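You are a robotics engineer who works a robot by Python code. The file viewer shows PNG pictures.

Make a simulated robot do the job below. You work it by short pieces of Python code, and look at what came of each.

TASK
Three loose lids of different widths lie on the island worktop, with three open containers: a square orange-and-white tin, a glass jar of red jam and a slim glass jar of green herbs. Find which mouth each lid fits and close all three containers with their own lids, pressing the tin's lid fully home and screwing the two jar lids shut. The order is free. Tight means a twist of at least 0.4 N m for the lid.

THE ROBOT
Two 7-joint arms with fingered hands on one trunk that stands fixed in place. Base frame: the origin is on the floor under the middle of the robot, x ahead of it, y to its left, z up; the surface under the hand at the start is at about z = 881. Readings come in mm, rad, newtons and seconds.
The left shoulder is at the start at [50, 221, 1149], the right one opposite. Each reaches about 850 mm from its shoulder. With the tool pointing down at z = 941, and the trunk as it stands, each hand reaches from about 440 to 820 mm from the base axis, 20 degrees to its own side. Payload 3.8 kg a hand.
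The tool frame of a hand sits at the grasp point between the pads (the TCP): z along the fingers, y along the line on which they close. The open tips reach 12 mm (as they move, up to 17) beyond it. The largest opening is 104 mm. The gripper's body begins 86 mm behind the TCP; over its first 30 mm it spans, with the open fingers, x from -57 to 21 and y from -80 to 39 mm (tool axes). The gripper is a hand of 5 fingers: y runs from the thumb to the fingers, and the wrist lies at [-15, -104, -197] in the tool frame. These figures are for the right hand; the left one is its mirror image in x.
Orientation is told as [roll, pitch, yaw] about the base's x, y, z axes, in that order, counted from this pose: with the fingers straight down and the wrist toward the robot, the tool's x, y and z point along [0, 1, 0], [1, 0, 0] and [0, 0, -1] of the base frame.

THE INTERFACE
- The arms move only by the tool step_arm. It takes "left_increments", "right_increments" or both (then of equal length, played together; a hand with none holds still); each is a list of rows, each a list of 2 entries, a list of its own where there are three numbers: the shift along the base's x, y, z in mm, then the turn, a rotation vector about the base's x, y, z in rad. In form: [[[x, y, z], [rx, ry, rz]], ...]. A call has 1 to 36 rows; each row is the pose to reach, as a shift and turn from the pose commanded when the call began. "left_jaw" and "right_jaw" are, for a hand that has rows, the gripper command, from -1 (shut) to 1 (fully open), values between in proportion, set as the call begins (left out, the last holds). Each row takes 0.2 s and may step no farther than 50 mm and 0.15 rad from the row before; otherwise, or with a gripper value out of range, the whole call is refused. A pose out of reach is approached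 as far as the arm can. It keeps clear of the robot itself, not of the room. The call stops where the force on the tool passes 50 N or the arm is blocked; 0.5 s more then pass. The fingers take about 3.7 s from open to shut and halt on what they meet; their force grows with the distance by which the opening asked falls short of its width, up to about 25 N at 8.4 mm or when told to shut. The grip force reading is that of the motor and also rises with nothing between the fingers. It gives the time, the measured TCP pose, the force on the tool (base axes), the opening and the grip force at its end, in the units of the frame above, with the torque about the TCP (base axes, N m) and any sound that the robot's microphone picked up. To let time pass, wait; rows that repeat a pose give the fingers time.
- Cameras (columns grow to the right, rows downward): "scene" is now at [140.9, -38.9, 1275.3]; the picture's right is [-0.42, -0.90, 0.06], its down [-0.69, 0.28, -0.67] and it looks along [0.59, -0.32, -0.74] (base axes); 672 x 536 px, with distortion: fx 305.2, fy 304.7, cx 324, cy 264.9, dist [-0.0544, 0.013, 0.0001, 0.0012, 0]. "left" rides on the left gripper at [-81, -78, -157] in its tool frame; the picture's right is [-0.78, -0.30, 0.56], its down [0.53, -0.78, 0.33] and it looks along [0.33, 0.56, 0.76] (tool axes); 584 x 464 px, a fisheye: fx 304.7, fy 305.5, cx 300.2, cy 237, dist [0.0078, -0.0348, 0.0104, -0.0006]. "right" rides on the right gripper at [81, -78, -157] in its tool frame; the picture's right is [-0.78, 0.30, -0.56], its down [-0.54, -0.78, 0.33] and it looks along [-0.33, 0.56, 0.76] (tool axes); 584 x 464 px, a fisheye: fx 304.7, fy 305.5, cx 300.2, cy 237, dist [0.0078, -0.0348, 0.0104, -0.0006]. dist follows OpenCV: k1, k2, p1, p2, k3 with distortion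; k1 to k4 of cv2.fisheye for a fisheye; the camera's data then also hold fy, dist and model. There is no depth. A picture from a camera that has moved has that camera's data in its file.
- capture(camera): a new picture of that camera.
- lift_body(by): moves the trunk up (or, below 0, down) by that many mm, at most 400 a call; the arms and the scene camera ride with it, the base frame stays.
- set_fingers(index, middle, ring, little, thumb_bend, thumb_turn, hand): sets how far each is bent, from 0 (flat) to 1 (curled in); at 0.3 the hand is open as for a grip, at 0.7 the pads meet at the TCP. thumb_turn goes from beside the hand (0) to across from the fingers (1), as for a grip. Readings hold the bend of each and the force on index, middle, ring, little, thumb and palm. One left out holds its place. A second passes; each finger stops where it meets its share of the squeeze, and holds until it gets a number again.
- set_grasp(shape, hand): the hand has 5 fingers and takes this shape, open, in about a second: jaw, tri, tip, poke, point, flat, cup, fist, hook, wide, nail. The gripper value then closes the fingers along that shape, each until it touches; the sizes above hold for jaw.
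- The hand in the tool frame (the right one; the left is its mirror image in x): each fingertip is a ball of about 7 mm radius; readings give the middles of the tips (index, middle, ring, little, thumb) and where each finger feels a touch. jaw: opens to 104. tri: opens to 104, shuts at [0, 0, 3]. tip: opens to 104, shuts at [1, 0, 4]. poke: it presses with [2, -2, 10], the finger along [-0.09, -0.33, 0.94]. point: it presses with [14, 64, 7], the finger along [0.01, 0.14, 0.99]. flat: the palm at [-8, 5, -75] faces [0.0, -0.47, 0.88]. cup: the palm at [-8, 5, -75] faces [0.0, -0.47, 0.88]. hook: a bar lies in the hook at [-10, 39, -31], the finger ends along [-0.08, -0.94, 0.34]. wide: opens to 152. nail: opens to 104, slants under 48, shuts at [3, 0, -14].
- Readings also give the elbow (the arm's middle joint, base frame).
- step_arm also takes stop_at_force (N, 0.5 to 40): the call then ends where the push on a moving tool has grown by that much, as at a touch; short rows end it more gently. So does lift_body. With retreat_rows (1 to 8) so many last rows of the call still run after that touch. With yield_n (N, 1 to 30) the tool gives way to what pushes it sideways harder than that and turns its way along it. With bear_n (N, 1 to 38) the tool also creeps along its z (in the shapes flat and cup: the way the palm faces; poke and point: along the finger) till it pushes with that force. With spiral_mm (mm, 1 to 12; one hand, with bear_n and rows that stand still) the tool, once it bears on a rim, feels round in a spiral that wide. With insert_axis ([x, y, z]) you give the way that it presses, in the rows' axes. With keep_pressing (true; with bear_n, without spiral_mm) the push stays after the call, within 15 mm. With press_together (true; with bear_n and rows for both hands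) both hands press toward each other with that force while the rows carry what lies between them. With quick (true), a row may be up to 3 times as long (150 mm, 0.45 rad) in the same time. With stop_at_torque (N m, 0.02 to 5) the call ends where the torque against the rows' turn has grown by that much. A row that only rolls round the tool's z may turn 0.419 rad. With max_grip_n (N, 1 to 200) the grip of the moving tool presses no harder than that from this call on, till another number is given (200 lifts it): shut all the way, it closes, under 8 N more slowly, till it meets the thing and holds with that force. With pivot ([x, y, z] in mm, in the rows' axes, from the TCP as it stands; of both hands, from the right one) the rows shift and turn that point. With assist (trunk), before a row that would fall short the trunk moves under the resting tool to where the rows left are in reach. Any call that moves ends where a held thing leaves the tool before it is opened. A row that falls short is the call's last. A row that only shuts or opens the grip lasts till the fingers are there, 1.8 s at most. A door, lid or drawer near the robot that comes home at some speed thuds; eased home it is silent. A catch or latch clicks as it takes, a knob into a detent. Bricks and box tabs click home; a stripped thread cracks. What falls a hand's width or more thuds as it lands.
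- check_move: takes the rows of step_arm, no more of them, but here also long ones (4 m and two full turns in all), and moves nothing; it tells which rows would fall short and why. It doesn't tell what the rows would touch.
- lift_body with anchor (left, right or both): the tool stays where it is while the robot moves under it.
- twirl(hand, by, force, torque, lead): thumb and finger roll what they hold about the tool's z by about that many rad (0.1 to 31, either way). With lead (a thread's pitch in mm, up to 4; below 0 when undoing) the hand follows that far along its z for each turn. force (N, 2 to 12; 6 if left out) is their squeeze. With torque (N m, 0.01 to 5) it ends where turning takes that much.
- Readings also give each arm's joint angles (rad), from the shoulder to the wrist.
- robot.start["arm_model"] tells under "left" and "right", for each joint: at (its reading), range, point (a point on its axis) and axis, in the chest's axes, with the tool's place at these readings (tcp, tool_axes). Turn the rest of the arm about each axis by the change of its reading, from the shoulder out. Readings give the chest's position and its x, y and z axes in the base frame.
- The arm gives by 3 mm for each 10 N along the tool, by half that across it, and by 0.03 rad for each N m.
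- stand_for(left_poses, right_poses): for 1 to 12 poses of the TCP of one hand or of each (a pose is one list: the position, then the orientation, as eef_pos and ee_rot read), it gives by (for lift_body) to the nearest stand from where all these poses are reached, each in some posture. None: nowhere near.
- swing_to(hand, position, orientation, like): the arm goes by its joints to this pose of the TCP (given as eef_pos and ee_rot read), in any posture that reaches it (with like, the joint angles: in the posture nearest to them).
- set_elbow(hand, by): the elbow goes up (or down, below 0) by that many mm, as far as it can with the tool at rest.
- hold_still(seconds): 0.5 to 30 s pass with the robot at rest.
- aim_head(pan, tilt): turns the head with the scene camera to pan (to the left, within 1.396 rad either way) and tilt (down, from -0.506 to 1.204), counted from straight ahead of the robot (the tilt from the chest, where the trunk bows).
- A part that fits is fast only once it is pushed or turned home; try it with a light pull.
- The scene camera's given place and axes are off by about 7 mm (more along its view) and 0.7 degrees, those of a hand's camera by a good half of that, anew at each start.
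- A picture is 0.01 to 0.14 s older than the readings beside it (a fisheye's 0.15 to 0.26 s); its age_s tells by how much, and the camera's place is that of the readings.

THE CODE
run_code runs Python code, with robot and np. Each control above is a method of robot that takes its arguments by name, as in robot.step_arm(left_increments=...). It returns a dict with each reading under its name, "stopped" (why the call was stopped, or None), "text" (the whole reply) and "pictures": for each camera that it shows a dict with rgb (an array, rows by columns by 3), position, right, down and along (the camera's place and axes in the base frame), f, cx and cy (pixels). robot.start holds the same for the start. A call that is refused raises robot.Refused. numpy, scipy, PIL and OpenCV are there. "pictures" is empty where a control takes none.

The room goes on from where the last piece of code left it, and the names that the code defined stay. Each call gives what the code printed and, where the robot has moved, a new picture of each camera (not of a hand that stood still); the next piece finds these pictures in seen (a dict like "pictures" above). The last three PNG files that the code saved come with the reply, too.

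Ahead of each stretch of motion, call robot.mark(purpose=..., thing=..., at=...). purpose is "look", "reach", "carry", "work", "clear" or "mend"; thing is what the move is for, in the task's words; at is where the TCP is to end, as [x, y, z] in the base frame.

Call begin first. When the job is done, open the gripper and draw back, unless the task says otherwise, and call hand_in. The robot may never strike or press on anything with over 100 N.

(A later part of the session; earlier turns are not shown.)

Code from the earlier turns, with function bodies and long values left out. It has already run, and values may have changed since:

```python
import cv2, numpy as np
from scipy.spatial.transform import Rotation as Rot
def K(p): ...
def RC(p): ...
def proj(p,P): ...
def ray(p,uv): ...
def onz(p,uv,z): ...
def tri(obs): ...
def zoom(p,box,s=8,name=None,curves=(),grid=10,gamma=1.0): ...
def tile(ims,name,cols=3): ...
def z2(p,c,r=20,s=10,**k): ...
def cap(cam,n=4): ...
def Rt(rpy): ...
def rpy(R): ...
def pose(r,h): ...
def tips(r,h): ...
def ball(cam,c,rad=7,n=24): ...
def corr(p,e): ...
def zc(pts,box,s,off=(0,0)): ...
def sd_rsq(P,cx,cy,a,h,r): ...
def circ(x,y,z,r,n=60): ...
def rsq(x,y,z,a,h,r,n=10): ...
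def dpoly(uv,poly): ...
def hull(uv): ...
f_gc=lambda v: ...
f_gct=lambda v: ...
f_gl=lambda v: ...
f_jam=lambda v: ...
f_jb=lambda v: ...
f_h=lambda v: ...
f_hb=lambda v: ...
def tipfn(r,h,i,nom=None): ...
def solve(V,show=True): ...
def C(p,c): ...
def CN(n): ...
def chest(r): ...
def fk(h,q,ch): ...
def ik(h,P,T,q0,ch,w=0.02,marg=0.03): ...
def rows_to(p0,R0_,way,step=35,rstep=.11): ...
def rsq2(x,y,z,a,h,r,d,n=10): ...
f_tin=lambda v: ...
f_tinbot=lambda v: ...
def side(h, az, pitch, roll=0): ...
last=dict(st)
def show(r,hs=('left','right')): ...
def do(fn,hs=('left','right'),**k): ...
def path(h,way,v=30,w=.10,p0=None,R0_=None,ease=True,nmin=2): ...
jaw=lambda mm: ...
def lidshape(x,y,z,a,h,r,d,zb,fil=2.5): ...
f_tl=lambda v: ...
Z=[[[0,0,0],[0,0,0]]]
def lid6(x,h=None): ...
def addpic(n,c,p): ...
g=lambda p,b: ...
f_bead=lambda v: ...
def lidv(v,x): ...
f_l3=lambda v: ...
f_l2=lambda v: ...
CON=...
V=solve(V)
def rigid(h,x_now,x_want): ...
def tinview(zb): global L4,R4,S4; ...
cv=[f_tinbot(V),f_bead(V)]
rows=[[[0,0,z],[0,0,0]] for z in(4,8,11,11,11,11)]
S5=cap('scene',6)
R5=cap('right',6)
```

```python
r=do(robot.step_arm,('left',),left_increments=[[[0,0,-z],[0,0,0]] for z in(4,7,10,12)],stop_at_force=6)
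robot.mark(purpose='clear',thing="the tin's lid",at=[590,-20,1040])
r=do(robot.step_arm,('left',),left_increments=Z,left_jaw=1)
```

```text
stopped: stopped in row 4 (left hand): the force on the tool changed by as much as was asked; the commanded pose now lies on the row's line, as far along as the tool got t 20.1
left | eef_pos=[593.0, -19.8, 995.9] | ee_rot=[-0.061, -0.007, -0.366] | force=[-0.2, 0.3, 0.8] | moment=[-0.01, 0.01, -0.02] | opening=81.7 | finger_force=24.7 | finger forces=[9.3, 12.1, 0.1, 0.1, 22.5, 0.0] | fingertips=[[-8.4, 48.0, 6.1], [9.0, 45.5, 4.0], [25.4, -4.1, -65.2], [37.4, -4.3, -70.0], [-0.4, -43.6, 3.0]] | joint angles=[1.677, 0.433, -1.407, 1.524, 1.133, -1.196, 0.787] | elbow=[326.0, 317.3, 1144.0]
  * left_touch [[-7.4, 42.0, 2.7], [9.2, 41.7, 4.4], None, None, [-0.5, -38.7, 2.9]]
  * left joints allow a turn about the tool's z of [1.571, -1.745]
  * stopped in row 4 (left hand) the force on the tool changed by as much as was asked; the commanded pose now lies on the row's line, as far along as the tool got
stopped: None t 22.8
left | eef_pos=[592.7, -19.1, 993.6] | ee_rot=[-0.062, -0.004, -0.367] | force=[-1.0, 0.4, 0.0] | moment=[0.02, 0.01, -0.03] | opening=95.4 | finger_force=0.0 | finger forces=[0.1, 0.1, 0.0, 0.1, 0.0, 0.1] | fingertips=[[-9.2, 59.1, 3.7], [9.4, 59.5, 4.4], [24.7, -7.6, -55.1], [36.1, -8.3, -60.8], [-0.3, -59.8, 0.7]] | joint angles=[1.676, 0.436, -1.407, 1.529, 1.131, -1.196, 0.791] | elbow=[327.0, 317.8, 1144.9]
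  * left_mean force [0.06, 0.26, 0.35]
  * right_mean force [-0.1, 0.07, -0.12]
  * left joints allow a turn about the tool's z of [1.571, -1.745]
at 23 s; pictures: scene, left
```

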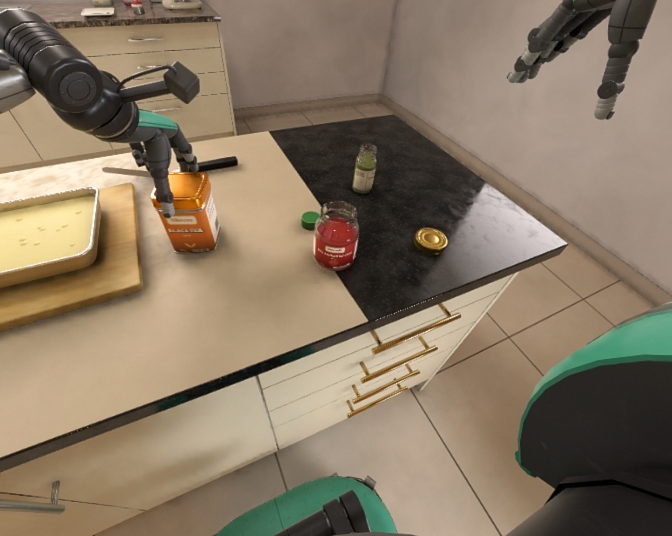

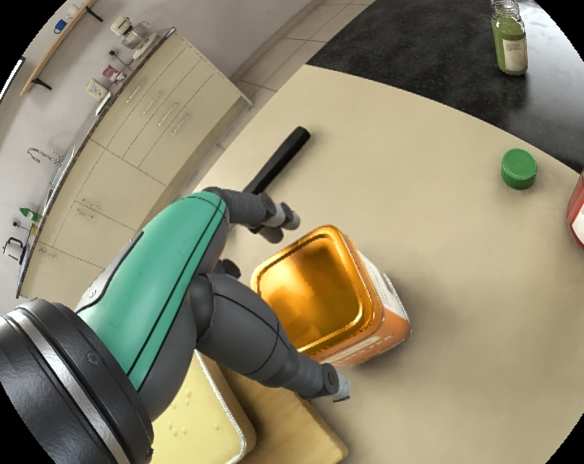

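```python
def handpts(h,op=104):
    m=np.array([-1,1,1]) if h=='left' else np.ones(3); o=[]
    y=op/2+7
    for x,z in((8,4),(-11,4),(-28,0),(-43,-19)):
        o+=[(x,y,z,8),(x,(y+62)/2,z-25,10),(x,58,z-50,11),(x*1.05,35,-85,16),(x*.9,0,-105,20)]
    o+=[(0,-y,2,9),(0,-(y+50)/2,-25,11),(0,-45,-55,15),(0,-35,-90,22),(-15,-40,-115,32),(-15,-71,-153,38),(-15,-104,-197,45),(86,-84,-168,27),(45,-78,-160,12)]
    o=np.array(o,float); o[:,:3]*=m; return o
OBJ={'tin':(593.6,-19.7,49,999),'jam':(461.9,-232,36.5,988),'gc':(559,-228.8,18.6,899),'herb':(631.4,-382.5,22,986),'gl':(428.8,-419,30,896),'pan':(600,230,125,950)}
def clear(h,rows,op=104,skip=(),p0=None,q0=None,verbose=False):
    p,R=pose(last,h) if p0 is None else p0; q=np.array(last[h+'_joint angles']) if q0 is None else q0; ch=chest(last); H=handpts(h,op); best={}
    for i,(d,rv) in enumerate(rows):
        P=p+d; T=Rot.from_rotvec(rv).as_matrix()@R; q,e,pts=ik(h,P,T,q,ch)
        W=np.r_[np.c_[P+H[:,:3]@T.T,H[:,3]],[np.r_[pts[3]+(pts[5]-pts[3])*t,58-18*t] for t in np.linspace(0,1,8)]]
        c={'table':(np.hypot(np.maximum(323-W[:,0],0),np.maximum(W[:,2]-881.5,0))-W[:,3]).min()}
        for k,(x,y,rr,zt) in OBJ.items():
            if k not in skip: c[k]=(np.hypot(np.maximum(np.hypot(W[:,0]-x,W[:,1]-y)-rr,0),np.maximum(W[:,2]-zt,0))-W[:,3]).min()
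        for k in c:
            if k not in best or c[k]<best[k][0]: best[k]=(round(float(c[k])),i)
        if verbose or e>.01: print(i,P,round(e,3),q,pts[3])
    print(h,len(rows),best,'q',q,'elbow',pts[3]); return q
JAM=np.array([461.9,-232.1,934.])
TL=side('left',-1.35,.22); dh=np.array([np.cos(-1.35),np.sin(-1.35),0])
pl,Rl=pose(last,'left')
def mix(A,B_,t): return Rot.from_rotvec(Rot.from_matrix(B_@A.T).as_rotvec()*t).as_matrix()@A
wayL=[(pl+[0,0,35],Rl),([520,-45,1050],mix(Rl,TL,.35)),(JAM-125*dh+[0,0,45],mix(Rl,TL,.9)),(JAM-85*dh+[0,0,6],TL),(JAM,TL)]
rl=path('left',wayL,v=25,w=.1); clear('left',rl,verbose=True)
print(robot.check_move(left_increments=rl)['text'])
pr,Rr=pose(last,'right')
def long(way,p,R): return [[(np.array(a)-p).tolist(),[0,0,y]] for a,y in way]
for y0 in(2.0,2.6):
    way=[([429,-419,930],.7),([429,-419,897],.7),([440,-380,1010],1.3),([462,-232,1010],y0)]+[([462,-232,992],y) for y in np.arange(y0,-2.1,-.2)]
    print(y0,robot.check_move(right_increments=long(way,pr,Rr))['text'])
rr=path('right',[(a,[0,0,y]) for a,y in way],v=40,w=.3,ease=False); clear('right',rr,op=76,verbose=True)
```

```text
0 [ 592.7    -19.1   1014.547] 0.0 [ 1.704  0.423 -1.39   1.51   1.16  -1.224  0.773] [ 327.287  315.718 1152.508]
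1 [ 592.699  -19.1   1028.7  ] 0.0 [ 1.725  0.418 -1.376  1.5    1.18  -1.244  0.764] [ 327.612  314.306 1158.662]
2 [ 589.04   -20.21  1034.815] 0.0 [ 1.708  0.453 -1.351  1.54   1.186 -1.218  0.818] [ 324.307  324.051 1154.797]
3 [ 578.467  -23.507 1040.367] 0.0 [ 1.687  0.497 -1.326  1.611  1.181 -1.192  0.901] [ 319.584  336.151 1149.796]
4 [ 561.853  -28.92  1045.063] 0.0 [ 1.66   0.547 -1.303  1.708  1.163 -1.164  1.013] [ 313.396  349.735 1143.434]
5 [ 541.614  -36.021 1048.449] 0.0 [ 1.625  0.598 -1.282  1.818  1.128 -1.131  1.147] [ 306.086  363.358 1135.494]
6 [ 522.466  -43.813 1049.969] 0.0 [ 1.581  0.646 -1.263  1.924  1.072 -1.089  1.293] [ 298.349  375.428 1125.597]
7 [ 506.218  -51.53  1048.135] 0.0 [ 1.523  0.687 -1.248  2.018  0.989 -1.038  1.446] [ 290.139  385.74  1112.835]
8 [ 487.869  -59.999 1041.288] 0.0 [ 1.445  0.723 -1.241  2.116  0.861 -0.987  1.622] [ 280.693  394.558 1095.967]
9 [ 469.361  -69.437 1030.17 ] 0.0 [ 1.343  0.745 -1.238  2.205  0.685 -0.947  1.81 ] [ 270.493  399.785 1074.126]
10 [ 453.054  -80.001 1016.061] 0.0 [ 1.217  0.745 -1.238  2.267  0.473 -0.918  1.99 ] [ 259.37   399.756 1046.919]
11 [ 441.113  -91.746 1000.509] 0.0 [ 1.077  0.72  -1.238  2.292  0.247 -0.892  2.148] [ 246.501  393.855 1015.845]
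12 [ 435.09  -104.591  985.031] 0.0 [ 0.937  0.673 -1.233  2.275  0.031 -0.859  2.281] [231.706 382.455 984.26 ]
13 [ 435.702 -119.359  967.355] 0.0 [ 0.828  0.608 -1.23   2.215 -0.142 -0.815  2.376] [218.938 366.216 957.734]
14 [ 440.488 -137.986  945.849] 0.0 [ 0.741  0.526 -1.228  2.118 -0.29  -0.761  2.453] [207.978 344.683 934.696]
15 [ 445.016 -156.876  938.792] 0.0 [ 0.711  0.449 -1.226  2.045 -0.36  -0.745  2.489] [206.229 323.793 922.814]
16 [ 449.224 -175.628  936.533] 0.0 [ 0.722  0.382 -1.237  1.985 -0.371 -0.75   2.485] [211.918 305.304 919.317]
17 [ 453.414 -194.294  935.074] 0.0 [ 0.734  0.318 -1.245  1.924 -0.381 -0.754  2.484] [217.161 286.847 917.169]
18 [ 457.607 -212.975  934.262] 0.0 [ 0.747  0.254 -1.252  1.86  -0.39  -0.755  2.484] [221.939 268.322 916.259]
19 [ 461.9 -232.1  934. ] 0.0 [ 0.76   0.188 -1.258  1.793 -0.399 -0.754  2.485] [226.305 249.301 916.551]
left 20 {'table': (7, 19), 'tin': (7, 0), 'jam': (12, 19), 'gc': (18, 19), 'herb': (163, 19), 'gl': (140, 19), 'pan': (119, 0)} q [ 0.76   0.188 -1.258  1.793 -0.399 -0.754  2.485] elbow [226.305 249.301 916.551]
every row is in reach
left fingertips at the last pose, as now bent (base frame): [[521.0, -224.0, 943.0], [520.0, -221.0, 926.0], [442.0, -176.0, 923.0], [438.0, -169.0, 914.0], [405.0, -246.0, 936.0]]
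2.0 every row is in reach
right fingertips at the last pose, as now bent (base frame): [[443.0, -288.0, 990.0], [427.0, -281.0, 989.0], [412.0, -274.0, 993.0], [399.0, -266.0, 1012.0], [486.0, -179.0, 991.0]]
2.6 every row is in reach
right fingertips at the last pose, as now bent (base frame): [[443.0, -288.0, 990.0], [427.0, -281.0, 989.0], [412.0, -274.0, 993.0], [399.0, -266.0, 1012.0], [486.0, -179.0, 991.0]]
0 [ 390.343 -450.286 1134.6  ] 0.0 [ 0.303  1.231  0.689  1.964  1.415 -1.839  0.111] [  84.558 -501.502 1074.086]
1 [ 401.452 -441.296 1102.034] 0.0 [ 0.266  1.158  0.662  1.983  1.399 -1.792  0.016] [  84.889 -494.726 1052.273]
2 [ 410.826 -433.709 1069.139] 0.0 [ 0.228  1.093  0.632  1.987  1.387 -1.745 -0.091] [  83.306 -487.241 1032.715]
3 [ 418.365 -427.608 1035.957] 0.0 [ 0.19   1.035  0.601  1.979  1.379 -1.699 -0.209] [  80.268 -479.561 1015.712]
4 [ 423.969 -423.072 1002.525] 0.0 [ 0.155  0.985  0.567  1.957  1.378 -1.658 -0.335] [  76.35  -472.116 1001.339]
5 [ 427.539 -420.182  968.884] 0.0 [ 0.124  0.944  0.532  1.924  1.381 -1.621 -0.47 ] [  72.131 -465.22   989.485]
6 [ 428.975 -419.02   935.071] 0.0 [ 0.098  0.91   0.495  1.879  1.39  -1.59  -0.612] [  68.107 -459.074  979.913]
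7 [ 429.    -419.     897.812] 0.0 [ 0.05   0.86   0.476  1.858  1.352 -1.538 -0.685] [  59.144 -449.994  967.039]
8 [ 430.169 -415.346  915.316] 0.0 [ 0.129  0.917  0.424  1.803  1.452 -1.603 -0.793] [  74.236 -459.201  980.898]
9 [ 433.484 -404.468  960.537] 0.001 [ 0.299  1.01   0.316  1.75   1.584 -1.703 -0.854] [ 100.247 -472.088 1007.784]
10 [ 437.645 -389.547 1001.128] 0.001 [ 0.531  1.072  0.135  1.686  1.699 -1.793 -0.914] [ 128.137 -478.258 1034.287]
11 [ 441.622 -372.015 1010.   ] 0.0 [ 0.718  1.048 -0.039  1.621  1.749 -1.884 -1.035] [ 153.983 -472.427 1042.333]
12 [ 446.794 -340.59  1010.   ] 0.001 [ 0.889  0.98  -0.222  1.57   1.782 -1.977 -1.173] [ 184.606 -458.773 1045.483]
13 [ 452.599 -300.923 1010.   ] 0.001 [ 1.102  0.969 -0.532  1.53   1.888 -1.977 -1.317] [ 209.371 -452.125 1068.285]
14 [ 457.83 -263.16 1010.  ] 0.001 [ 1.332  0.925 -0.856  1.478  1.99  -1.977 -1.483] [ 236.058 -439.673 1095.463]
15 [ 461.282 -237.446 1010.   ] 0.0 [ 1.574  0.868 -1.201  1.415  2.102 -1.977 -1.701] [ 258.169 -425.015 1130.957]
16 [ 462.    -232.     996.202] 0.0 [ 1.672  0.834 -1.384  1.388  2.136 -1.977 -1.875] [ 266.743 -416.685 1145.928]
17 [ 462. -232.  992.] 0.0 [ 1.655  0.902 -1.375  1.437  2.162 -1.858 -1.712] [ 252.879 -430.972 1143.3  ]
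18 [ 462. -232.  992.] 0.0 [ 1.644  0.99  -1.366  1.517  2.179 -1.71  -1.511] [ 233.355 -448.218 1142.629]
19 [ 462. -232.  992.] 0.0 [ 1.637  1.084 -1.363  1.614  2.169 -1.551 -1.304] [ 211.173 -464.494 1143.035]
20 [ 462. -232.  992.] 0.0 [ 1.636  1.177 -1.367  1.724  2.128 -1.391 -1.08 ] [ 187.79  -478.522 1144.552]
21 [ 462. -232.  992.] 0.0 [ 1.644  1.263 -1.38   1.84   2.048 -1.241 -0.826] [ 165.13  -489.494 1146.829]
22 [ 462. -232.  992.] 0.001 [ 1.661  1.336 -1.399  1.956  1.917 -1.118 -0.528] [ 145.48  -497.149 1149.205]
23 [ 462. -232.  992.] 0.0 [ 1.682  1.386 -1.419  2.064  1.734 -1.045 -0.18 ] [ 131.435 -501.641 1151.041]
24 [ 462. -232.  992.] 0.0 [ 1.701  1.409 -1.434  2.16   1.519 -1.042  0.202] [ 125.106 -503.407 1152.196]
25 [ 462. -232.  992.] 0.0 [ 1.715  1.397 -1.443  2.234  1.314 -1.118  0.582] [ 128.301 -502.518 1152.987]
26 [ 462. -232.  992.] 0.0 [ 1.726  1.35  -1.451  2.281  1.156 -1.26   0.927] [ 141.396 -498.495 1153.827]
27 [ 462. -232.  992.] 0.001 [ 1.735  1.273 -1.46   2.296  1.059 -1.442  1.232] [ 162.602 -490.511 1154.993]
28 [ 462. -232.  992.] 0.0 [ 1.742  1.176 -1.469  2.275  1.018 -1.636  1.505] [ 188.393 -478.128 1156.354]
29 [ 462. -232.  992.] 0.0 [ 1.745  1.071 -1.476  2.223  1.024 -1.819  1.756] [ 214.482 -462.193 1157.342]
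30 [ 462. -232.  992.] 0.0 [ 1.745  0.972 -1.482  2.144  1.069 -1.977  1.996] [ 237.648 -444.584 1158.103]
31 [ 462. -232.  992.] 0.0 [ 2.004  0.875 -1.771  2.046  1.279 -1.964  2.292] [ 251.183 -425.477 1203.79 ]
32 [ 462. -232.  992.] 0.0 [ 2.103  0.78  -1.899  1.936  1.457 -1.976  2.527] [ 262.588 -405.428 1227.051]
33 [ 462. -232.  992.] 0.0 [ 2.163  0.698 -1.994  1.82   1.632 -1.977  2.732] [ 270.96  -387.074 1243.401]
34 [ 462. -232.  992.] 0.0 [ 2.191  0.637 -2.062  1.705  1.796 -1.977  2.918] [ 277.313 -372.618 1252.296]
right 35 {'table': (4, 7), 'tin': (128, 20), 'jam': (0, 34), 'gc': (87, 27), 'herb': (99, 8), 'gl': (6, 7), 'pan': (290, 30)} q [ 2.191  0.637 -2.062  1.705  1.796 -1.977  2.918] elbow [ 277.313 -372.618 1252.296]
at 25 s; pictures: scene
```

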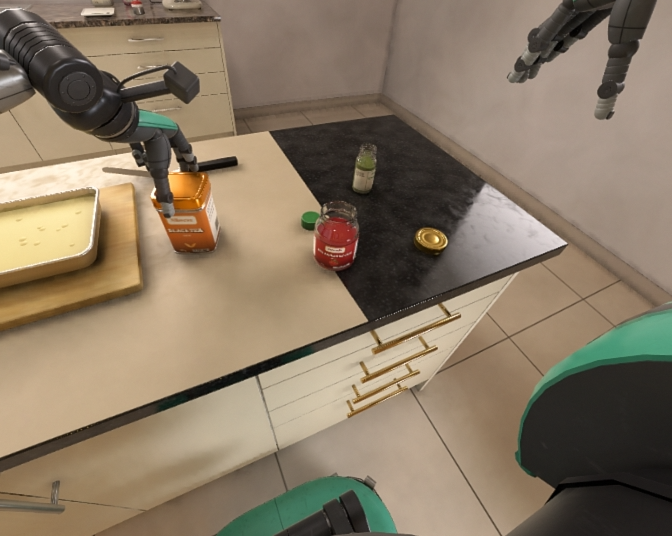

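```python
r=do(robot.step_arm,(),left_increments=[[[0,0,12],[0,0,0]],[[0,0,28],[0,0,0]],[[-4,0,40],[0,0,0]]])
robot.mark(purpose='reach',thing="the jam jar's lid (right hand) and the jam jar (left hand)",at=[429,-419,896])
do(robot.set_grasp,(),shape='tri',hand='right')
JAM=np.array([461.9,-232.1,930.]); pl,Rl=pose(last,'left')
wayL=[([520,-45,1048],mix(Rl,TL,.35)),(JAM-125*dh+[0,0,45],mix(Rl,TL,.9)),(JAM-70*dh+[0,0,3],TL)]
rl=path('left',wayL,v=25,w=.09); 
rr=path('right',[([425,-422,990],[0,0,.9]),([428.8,-419,922],[0,0,1.1])],nmin=len(rl))
clear('left',rl); clear('right',rr,op=80); print(len(rl),len(rr))
r=do(robot.step_arm,left_increments=rl,right_increments=rr,left_jaw=1,right_jaw=jaw(80))
```

```text
stopped: None t 27.9
  * left joints allow a turn about the tool's z of [1.571, -1.745]
stopped: None t 28.9
left 17 {'table': (6, 16), 'tin': (13, 8), 'jam': (43, 16), 'gc': (71, 16), 'herb': (229, 16), 'gl': (208, 16), 'pan': (125, 10)} q [ 0.688  0.417 -1.215  2.013 -0.374 -0.73   2.473] elbow [202.76  315.291 916.857]
right 17 {'table': (28, 16), 'tin': (314, 16), 'jam': (85, 16), 'gc': (153, 16), 'herb': (105, 16), 'gl': (20, 16), 'pan': (477, 16)} q [ 0.226  1.009  0.308  1.683  1.6   -1.672 -1.017] elbow [  89.95  -471.802 1003.973]
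17 17
stopped: None t 32.8
left | eef_pos=[446.6, -163.9, 932.7] | ee_rot=[-1.345, -0.001, 0.222] | force=[-0.6, 0.0, -0.2] | moment=[-0.02, 0.02, -0.01] | opening=95.4 | finger_force=0.2 | finger forces=[0.1, 0.0, 0.0, 0.0, 0.0, 0.1] | fingertips=[[-9.2, 59.1, 3.7], [9.4, 59.5, 4.4], [24.7, -7.6, -55.1], [36.1, -8.3, -60.8], [-0.3, -59.8, 0.7]] | joint angles=[0.695, 0.419, -1.22, 2.021, -0.367, -0.745, 2.468] | elbow=[207.3, 313.3, 915.6]
right | eef_pos=[428.1, -419.2, 922.2] | ee_rot=[0.002, 0.002, 1.097] | force=[0.6, 0.0, 0.0] | moment=[-0.01, 0.01, 0.01] | opening=79.7 | finger_force=0.0 | finger forces=[0.0, 0.1, 0.0, 0.0, 0.1, 0.1] | fingertips=[[9.3, 46.7, 4.1], [-8.6, 46.9, 3.3], [-24.7, -7.1, -56.1], [-37.5, -7.4, -61.6], [0.2, -48.6, 3.3]] | joint angles=[0.232, 1.0, 0.312, 1.689, 1.592, -1.682, -1.009] | elbow=[91.5, -474.1, 1002.0]
  * left joints allow a turn about the tool's z of [0.524, -2.094]
  * right joints allow a turn about the tool's z of [2.443, -2.269]
at 33 s; pictures: scene, right, left
```

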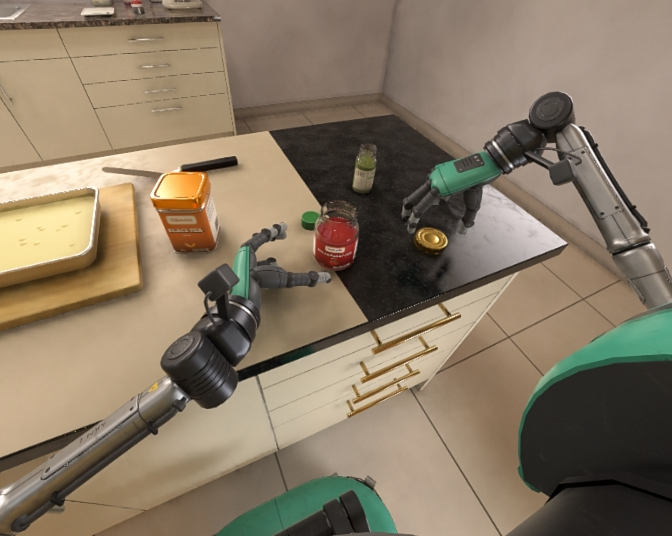

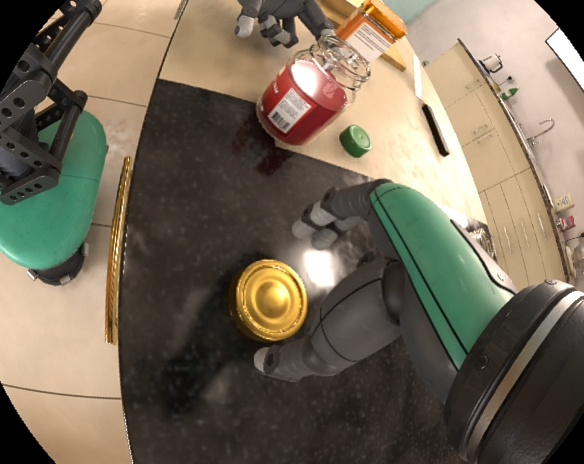

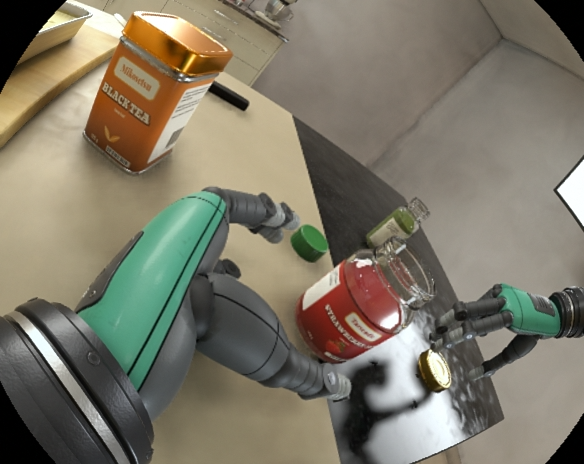

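```python
L5=cap('left');R5=cap('right'); addpic('L5','left',L5); addpic('R5','right',R5); r5=dict(last)
l_,r_=CN('L5'),CN('R5')
f_glb=lambda v: circ(v['gl'][0],v['gl'][1],v['zt'][0],v['gl'][3])
cv=[f_jam(V),f_jb(V),f_gl(V),f_gc(V),f_glb(V),f_h(V),f_hb(V)]
tile([zoom(l_,(285,190,455,400),4,curves=cv,grid=0),zoom(l_,(105,0,245,120),6,grid=0),zoom(r_,(220,250,320,385),6,curves=cv+[ball(r_,c) for c in tips(last,'right')],grid=0),zoom(r_,(245,25,385,165),6,curves=cv,grid=0)],'a.png',2)
```

```text
at 35 s; pictures: a.png
```

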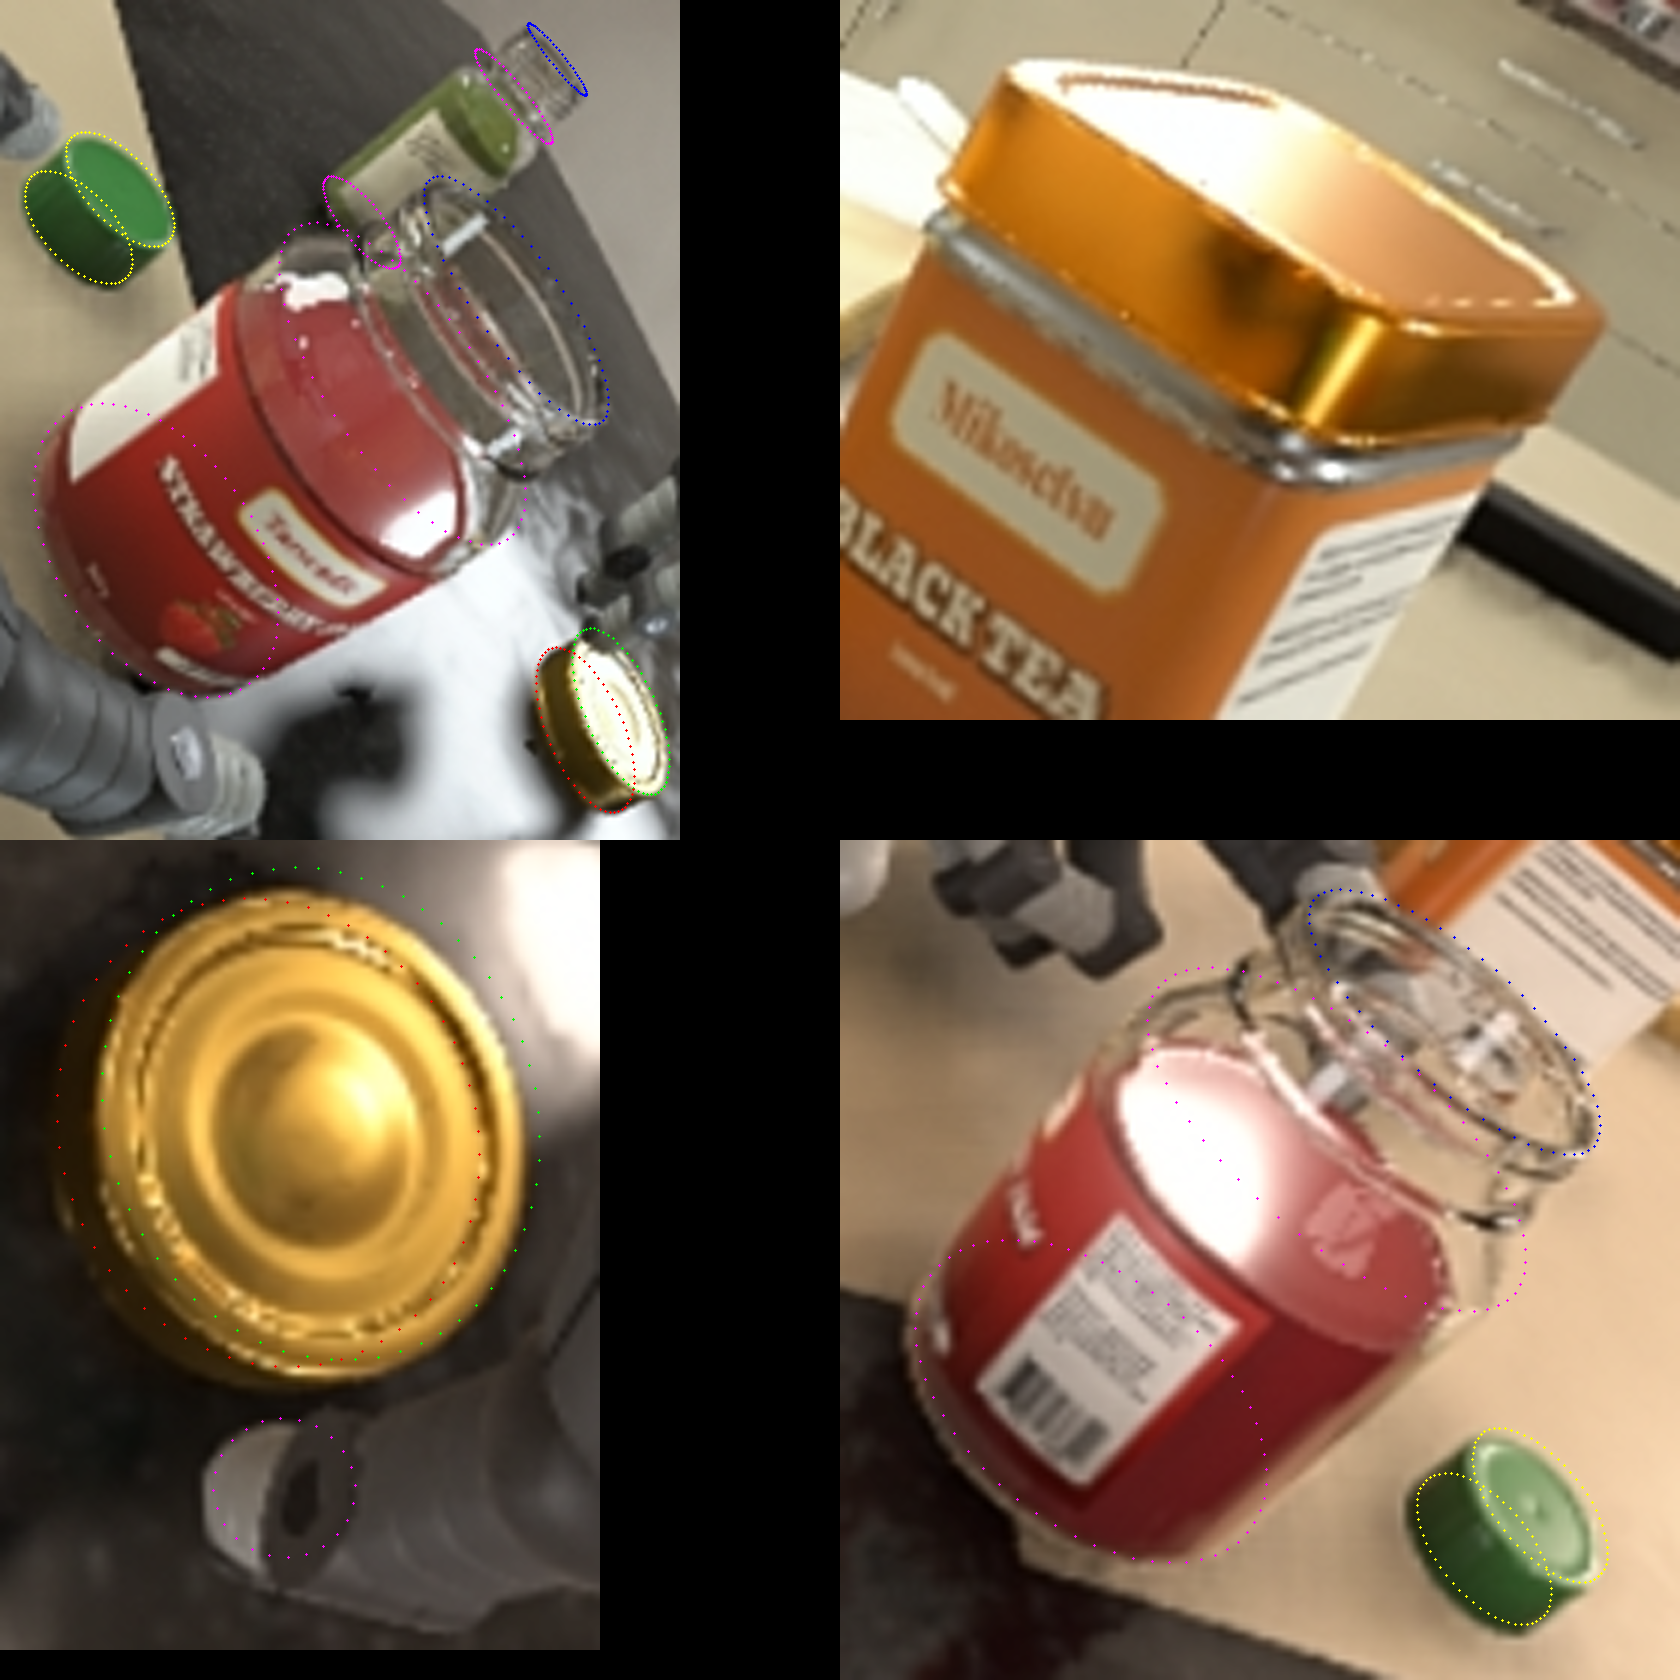

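```python
def cyl(x,y,z0,z1,r,fil=1.5): return np.vstack([circ(x,y,z1-fil*(1-np.sin(t)),r-fil*(1-np.cos(t))) for t in(0,.8,1.57)]+[circ(x,y,z0+.3,r)])
f_gls=lambda v: cyl(v['gl'][0],v['gl'][1],v['zt'][0],v['gl'][2]+.7,v['gl'][3]+.3)
CON+=[('R5',f_gls,zc([(135,975),(200,912),(285,888),(380,912),(460,985),(512,1085),(524,1180),(500,1280),(430,1355),(310,1390),(200,1365),(110,1295),(58,1190),(57,1080)],(220,250),6,(0,840)),.6),
('R5',f_gl,zc([(97,1100),(105,1210),(160,1310),(240,1365)],(220,250),6,(0,840)),.8),
('L5',f_gls,zc([(537,700),(545,660),(565,775),(600,808),(625,810),(660,790),(667,750),(648,680)],(285,190),4),.7),
('R5',f_gc,zc([(1407,1520),(1420,1485),(1478,1440),(1520,1441),(1570,1485),(1598,1560),(1585,1595),(1545,1622),(1500,1635),(1440,1595)],(245,25),6,(840,840)),.5),
('L5',f_gc,zc([(26,200),(45,168),(85,135),(135,152),(172,210),(165,245),(125,282),(85,280),(45,247)],(285,190),4),.6),
('R5',f_jam,zc([(1303,915),(1330,893),(1400,910),(1480,965),(1550,1035),(1595,1115),(1585,1152)],(245,25),6,(840,840)),.8),
('L5',f_jam,zc([(426,200),(445,184),(490,205),(545,265),(590,340),(609,400),(595,427)],(285,190),4),1.),
('R5',f_jb,zc([(1085,1070),(1020,1160),(950,1250),(905,1330),(925,1430),(1020,1530),(1130,1568),(1220,1535),(1340,1440),(1460,1335)],(245,25),6,(840,840)),.8),
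('L5',f_jb,zc([(235,280),(150,345),(65,415),(36,480),(55,570),(200,697),(300,655),(420,585)],(285,190),4),.8),
('L5',f_h,zc([(529,27),(558,47),(586,92)],(285,190),4),1.)]
V=solve(V,False)
for k in('e0','e1','e2','zt','gc','gl','jam','jb','herb','hb','d_L5','d_R5'): print(k,V[k])
```

```text
e0 [ 4.976  1.234  3.313 -0.007 -0.011 -0.009]
e1 [-0.815 -2.371  0.231 -0.003 -0.002  0.007]
e2 [ 1.73   0.368 -3.299 -0.002  0.008  0.001]
zt [880.826]
gc [ 559.992 -229.098  898.551   18.677]
gl [ 430.01  -419.827  893.858   30.007]
jam [ 462.535 -232.083  983.851   27.476]
jb [36.198]
herb [ 632.424 -382.905  982.161   16.468]
hb [21.782]
d_L5 [ 0.119 -0.053 -0.19   0.001 -0.002  0.   ]
d_R5 [ 0.211 -0.426  0.367  0.     0.002  0.001]
at 35 s; pictures: none, as the robot has not moved
```

```python
JAM=np.array([462.5,-232.1,930.])
rl=path('left',[(JAM,TL)],v=9,ease=False); rr=path('right',[([429.9,-419.8,893.5],[0,0,1.1])],nmin=len(rl),ease=False)
r=do(robot.step_arm,left_increments=rl,right_increments=rr,right_jaw=jaw(72),stop_at_force=4)
```

```text
stopped: None t 40.6
left | eef_pos=[463.2, -231.8, 930.0] | ee_rot=[-1.35, 0.007, 0.224] | force=[0.5, 0.5, 0.7] | moment=[0.06, -0.06, -0.02] | opening=95.4 | finger_force=0.0 | finger forces=[0.0, 0.0, 0.6, 0.0, 0.1, 0.0] | fingertips=[[-9.2, 59.1, 3.7], [9.4, 59.5, 4.4], [24.7, -7.6, -55.1], [36.1, -8.3, -60.8], [-0.3, -59.8, 0.7]] | joint angles=[0.742, 0.185, -1.248, 1.791, -0.403, -0.752, 2.477] | elbow=[224.5, 248.5, 914.8]
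right | eef_pos=[430.7, -420.1, 893.1] | ee_rot=[0.003, 0.003, 1.108] | force=[-0.4, 0.2, -0.6] | moment=[-0.02, -0.01, -0.01] | opening=74.7 | finger_force=0.1 | finger forces=[0.0, 0.0, 0.1, 0.1, 0.1, 0.1] | fingertips=[[8.0, 42.6, 3.4], [-7.8, 43.4, 5.0], [-24.8, -8.0, -55.2], [-35.2, -7.2, -62.6], [-0.4, -43.8, 2.6]] | joint angles=[0.202, 0.97, 0.293, 1.665, 1.559, -1.646, -1.063] | elbow=[88.2, -467.0, 991.9]
  * left_touch [None, None, [25.7, 8.2, -29.4], None, None]
  * left joints allow a turn about the tool's z of [0.524, -2.094]
  * right joints allow a turn about the tool's z of [2.269, -2.269]
at 41 s; pictures: scene, right, left
```

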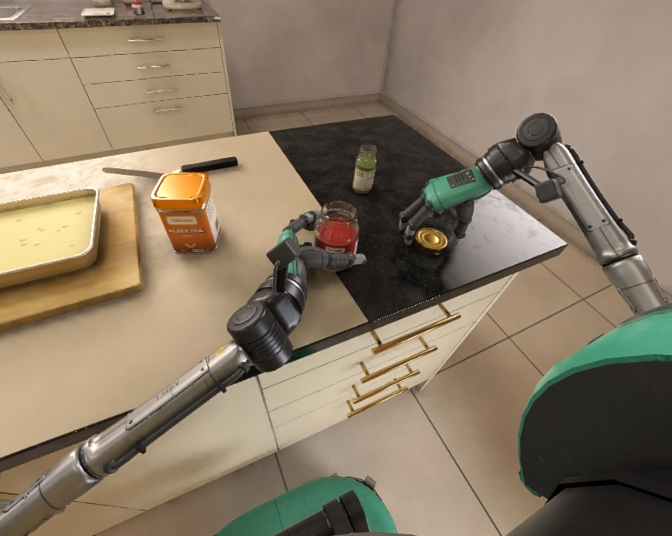

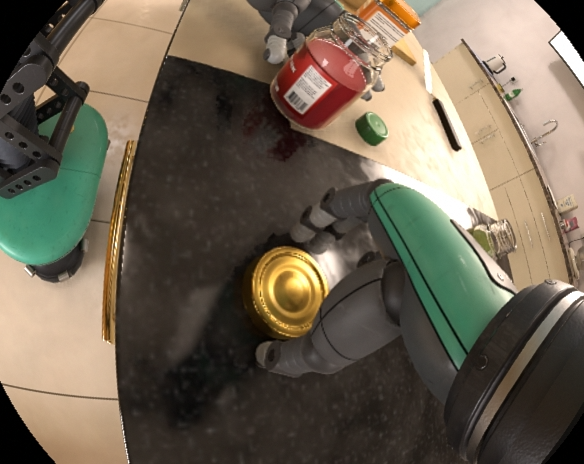

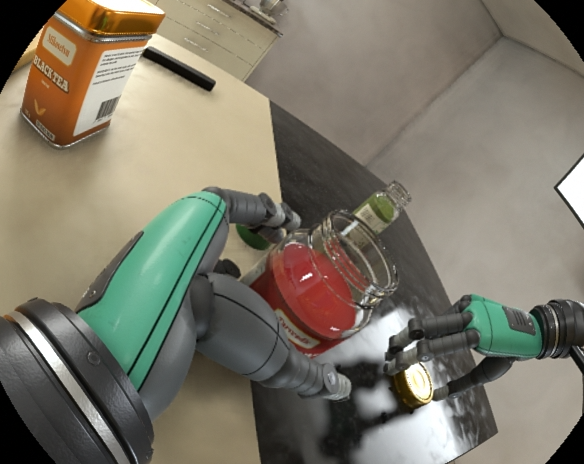

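```python
r=do(robot.step_arm,left_increments=Z*2,right_increments=Z*2,left_jaw=-1,right_jaw=-1,max_grip_n=200)
def jamview():
    global La,Ra,Sa
    La=cap('left');Ra=cap('right');Sa=cap('scene')
    l_,r_,s_=C(La,'left'),C(Ra,'right'),C(Sa,'scene')
    cv=[f_jam(V),f_jb(V),f_gl(V),f_gc(V),f_glb(V)]
    tile([zoom(l_,(245,190,455,420),4,curves=cv,grid=0),zoom(s_,(295,190,465,280),5,curves=cv,grid=0),zoom(r_,(230,220,350,385),5,curves=cv,grid=0),zoom(r_,(260,5,400,150),6,curves=cv,grid=0)],'a.png',2)
jamview()
```

```text
stopped: None t 44.9
left | eef_pos=[463.1, -232.1, 930.1] | ee_rot=[-1.35, 0.007, 0.222] | force=[1.5, 0.1, 0.1] | moment=[0.0, -0.01, -0.01] | opening=59.0 | finger_force=25.0 | finger forces=[13.0, 11.9, 0.1, 0.0, 24.6, 0.0] | fingertips=[[-8.7, 39.6, 3.6], [9.5, 39.7, 4.4], [24.0, -6.8, -61.5], [36.0, -8.4, -67.0], [-0.3, -38.1, 3.2]] | joint angles=[0.742, 0.185, -1.248, 1.791, -0.403, -0.752, 2.477] | elbow=[224.5, 248.5, 914.8]
right | eef_pos=[430.8, -420.2, 893.2] | ee_rot=[0.003, 0.003, 1.108] | force=[-0.1, -0.2, 0.4] | moment=[-0.02, -0.01, 0.01] | opening=47.8 | finger_force=25.0 | finger forces=[12.3, 12.5, 0.1, 0.1, 24.3, 0.0] | fingertips=[[8.0, 31.0, 4.4], [-8.9, 29.7, 4.5], [-23.2, -6.3, -65.0], [-36.0, -7.4, -68.6], [1.3, -36.9, 2.4]] | joint angles=[0.202, 0.97, 0.293, 1.665, 1.559, -1.646, -1.063] | elbow=[88.2, -467.0, 991.9]
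  * left_mean force [0.15, 0.18, -0.04]
  * left_touch [[-8.1, 35.9, 4.0], [8.3, 36.2, 3.9], None, None, [0.3, -34.0, 2.0]]
  * right_mean force [-0.03, 0.11, -0.05]
  * right_touch [[7.6, 27.3, 4.0], [-7.9, 25.9, 1.8], None, None, [1.7, -32.8, 3.0]]
  * left joints allow a turn about the tool's z of [0.524, -2.094]
  * right joints allow a turn about the tool's z of [2.269, -2.269]
at 45 s; pictures: scene, right, left, a.png
```

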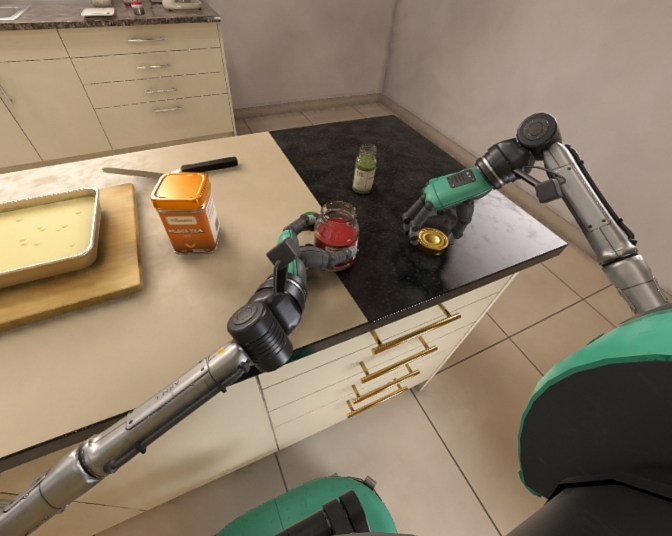

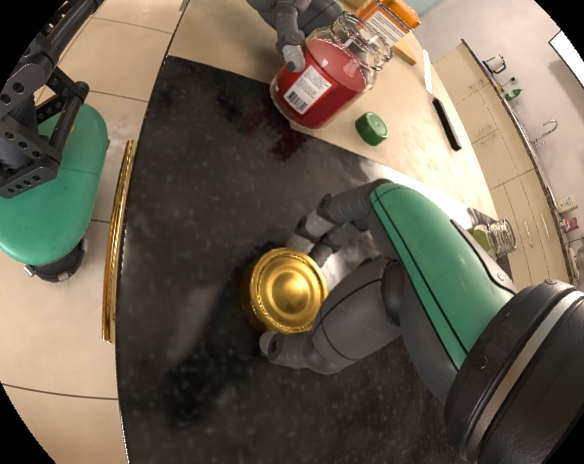

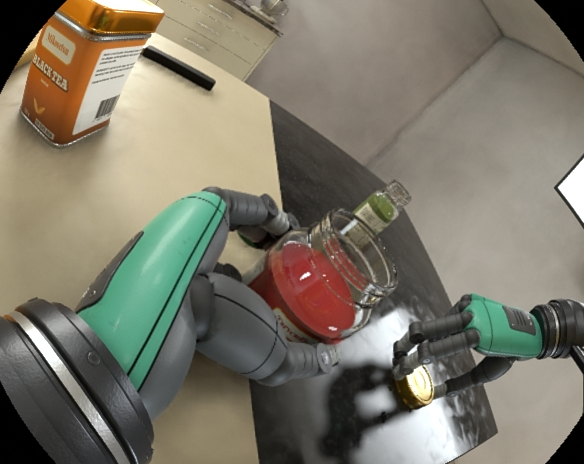

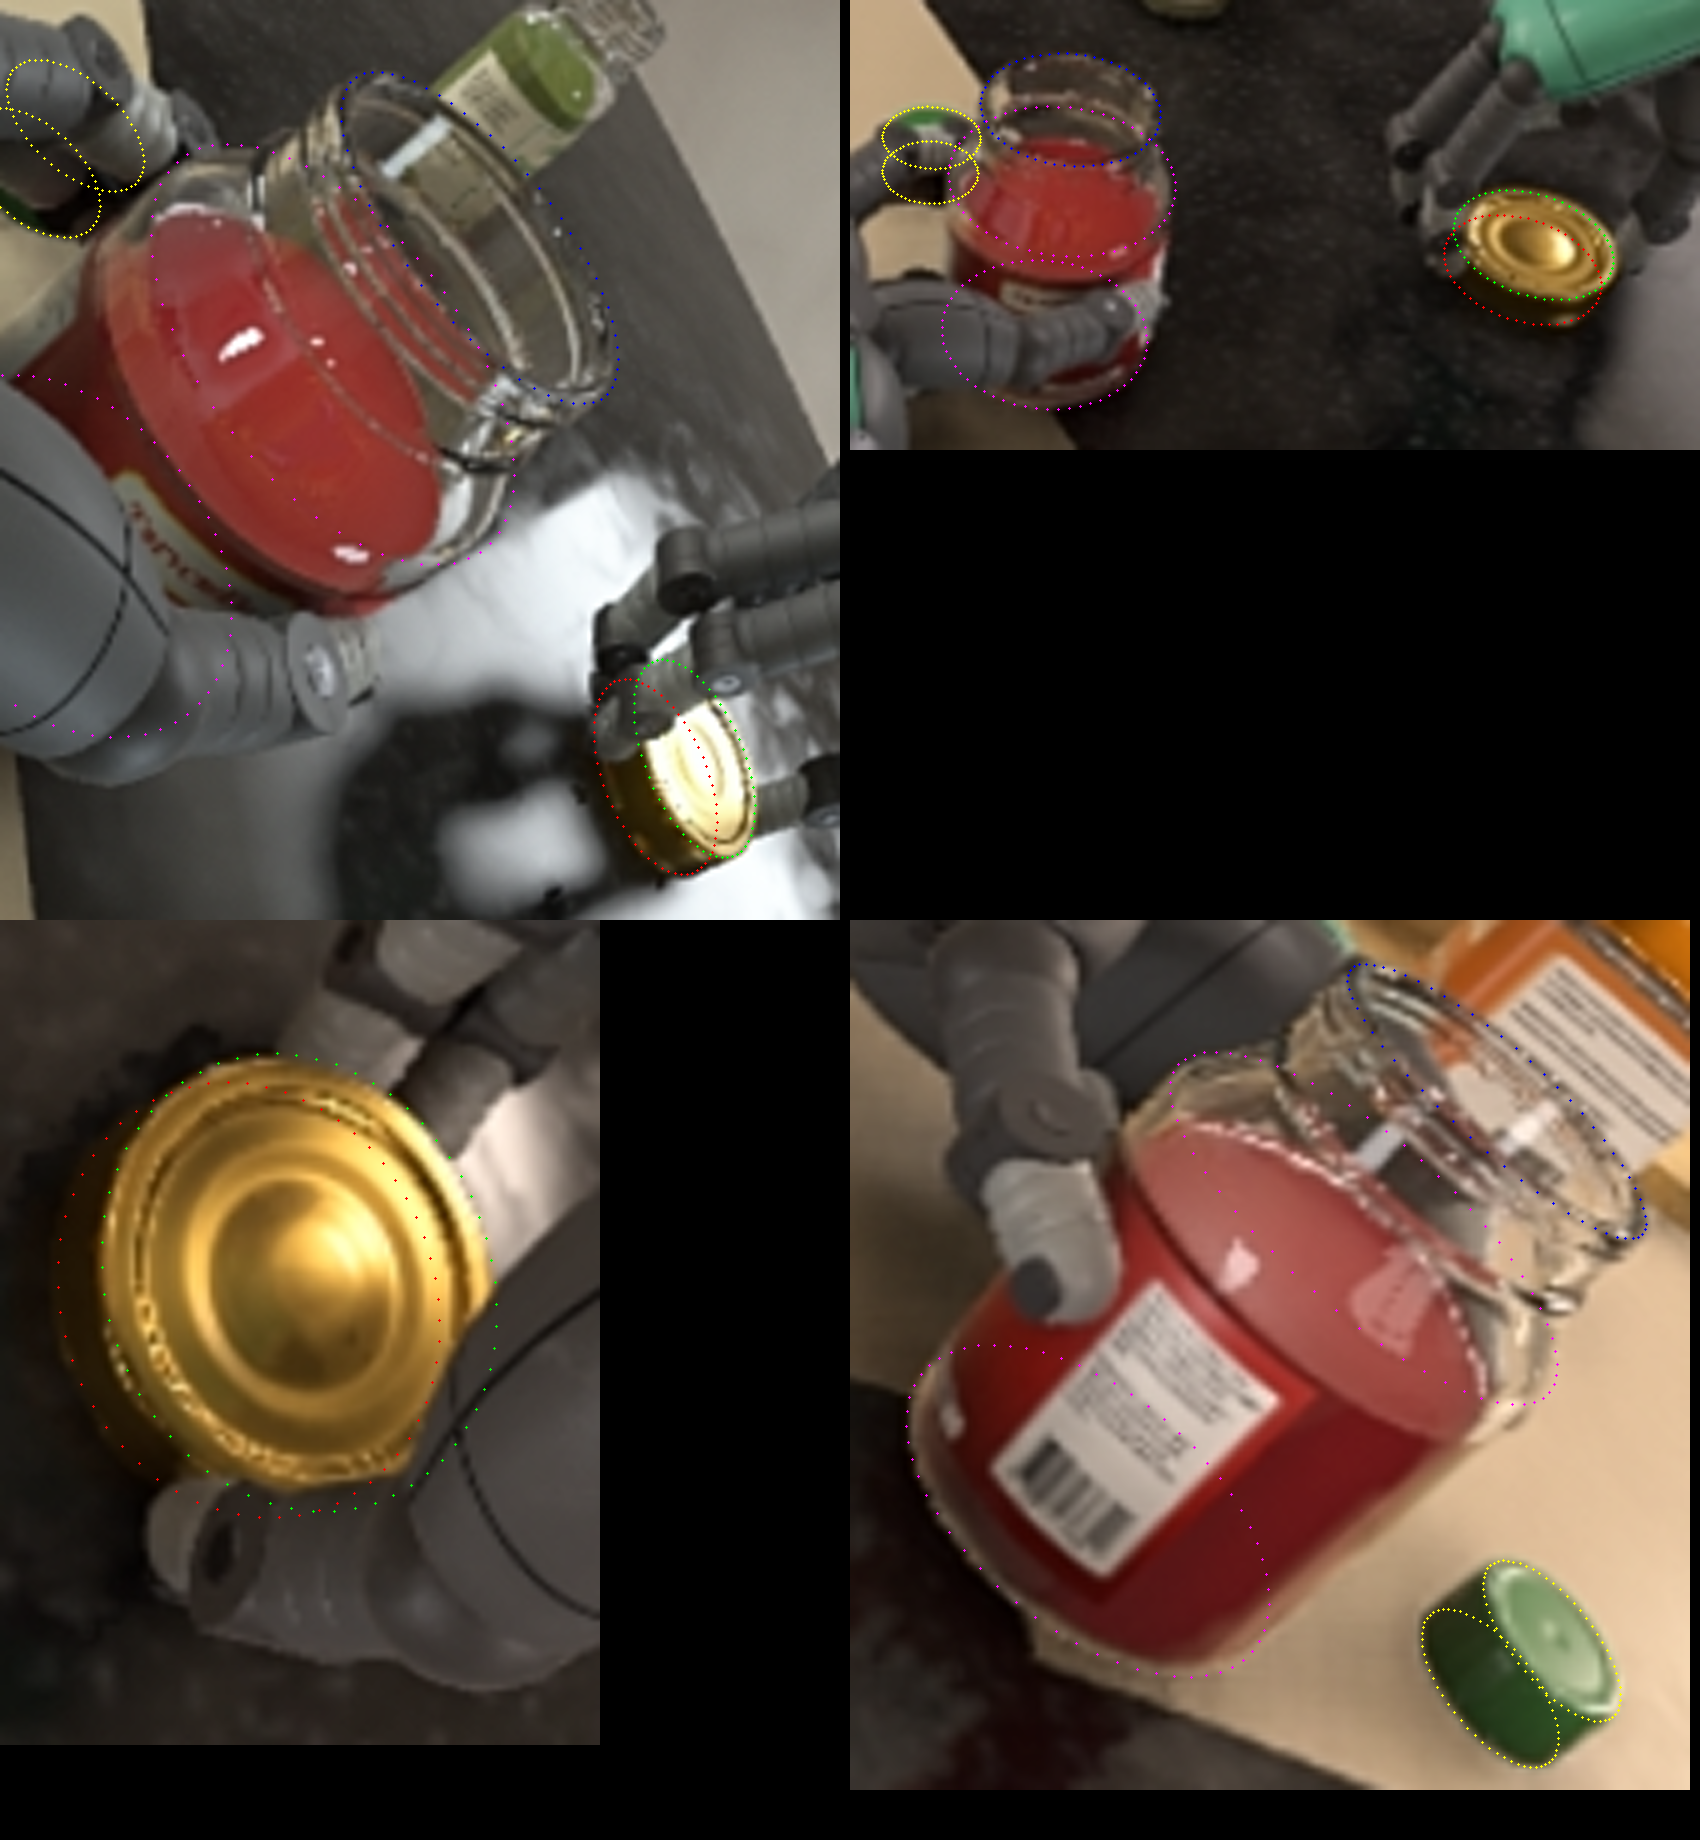

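```python
offR=np.array([.8,-2.6,12.4]); T=Rt([0,0,2.3]); tgt=np.array([462.5,-232.1,991])-T@offR
robot.mark(purpose='carry',thing="the jam jar's lid",at=[round(tgt[0]),round(tgt[1]),990])
pr,Rr=pose(last,'right')
rr=path('right',[(pr+[0,0,30],Rr),([442,-350,1012],[0,0,1.65]),(tgt+[-3,-25,14],[0,0,2.22]),(tgt,T)],v=20,w=.09)
clear('right',rr,op=60,skip=('gl',)); print(robot.check_move(right_increments=rr)['text'])
r=do(robot.step_arm,right_increments=rr)
```

```text
right 16 {'table': (14, 0), 'tin': (143, 15), 'jam': (4, 15), 'gc': (110, 15), 'herb': (103, 0), 'pan': (299, 15)} q [ 1.392  0.848 -0.957  1.461  2.    -1.973 -1.538] elbow [ 255.013 -423.031 1099.441]
every row is in reach
right fingertips at the last pose, as now bent (base frame): [[435.0, -211.0, 1000.0], [448.0, -201.0, 1001.0], [484.0, -219.0, 1068.0], [493.0, -211.0, 1074.0], [485.0, -258.0, 1001.0]]
stopped: None t 48.6
left | eef_pos=[463.2, -232.1, 930.1] | ee_rot=[-1.35, 0.007, 0.222] | force=[0.8, 0.5, 0.0] | moment=[0.01, 0.0, -0.05] | opening=57.9 | finger_force=24.7 | finger forces=[13.0, 12.0, 0.0, 0.0, 24.5, 0.0] | fingertips=[[-8.7, 39.6, 3.6], [9.5, 39.7, 4.4], [25.0, -4.0, -65.7], [37.2, -5.7, -70.7], [-0.3, -38.1, 3.2]] | joint angles=[0.742, 0.185, -1.25, 1.789, -0.405, -0.749, 2.478] | elbow=[224.5, 248.5, 914.8]
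right | eef_pos=[461.4, -229.7, 1004.5] | ee_rot=[-0.008, -0.006, 2.297] | force=[0.2, -0.7, 0.8] | moment=[-0.03, -0.02, 0.02] | opening=46.8 | finger_force=25.2 | finger forces=[12.0, 13.2, 0.0, 0.1, 24.5, 0.0] | fingertips=[[8.0, 31.0, 4.4], [-8.9, 29.7, 4.5], [-25.1, -4.6, -65.9], [-37.3, -5.5, -71.2], [0.4, -37.1, 3.6]] | joint angles=[1.468, 0.883, -1.075, 1.466, 2.063, -1.916, -1.562] | elbow=[253.9, -430.4, 1113.5]
  * left_touch [[-9.0, 36.1, 3.7], [8.6, 35.0, 4.4], None, None, [-0.4, -33.5, 3.4]]
  * right_touch [[8.7, 27.2, 3.9], [-8.9, 25.7, 4.1], None, None, [0.7, -33.2, 2.2]]
  * right joints allow a turn about the tool's z of [4.538, -1.396]
at 49 s; pictures: scene, right
```

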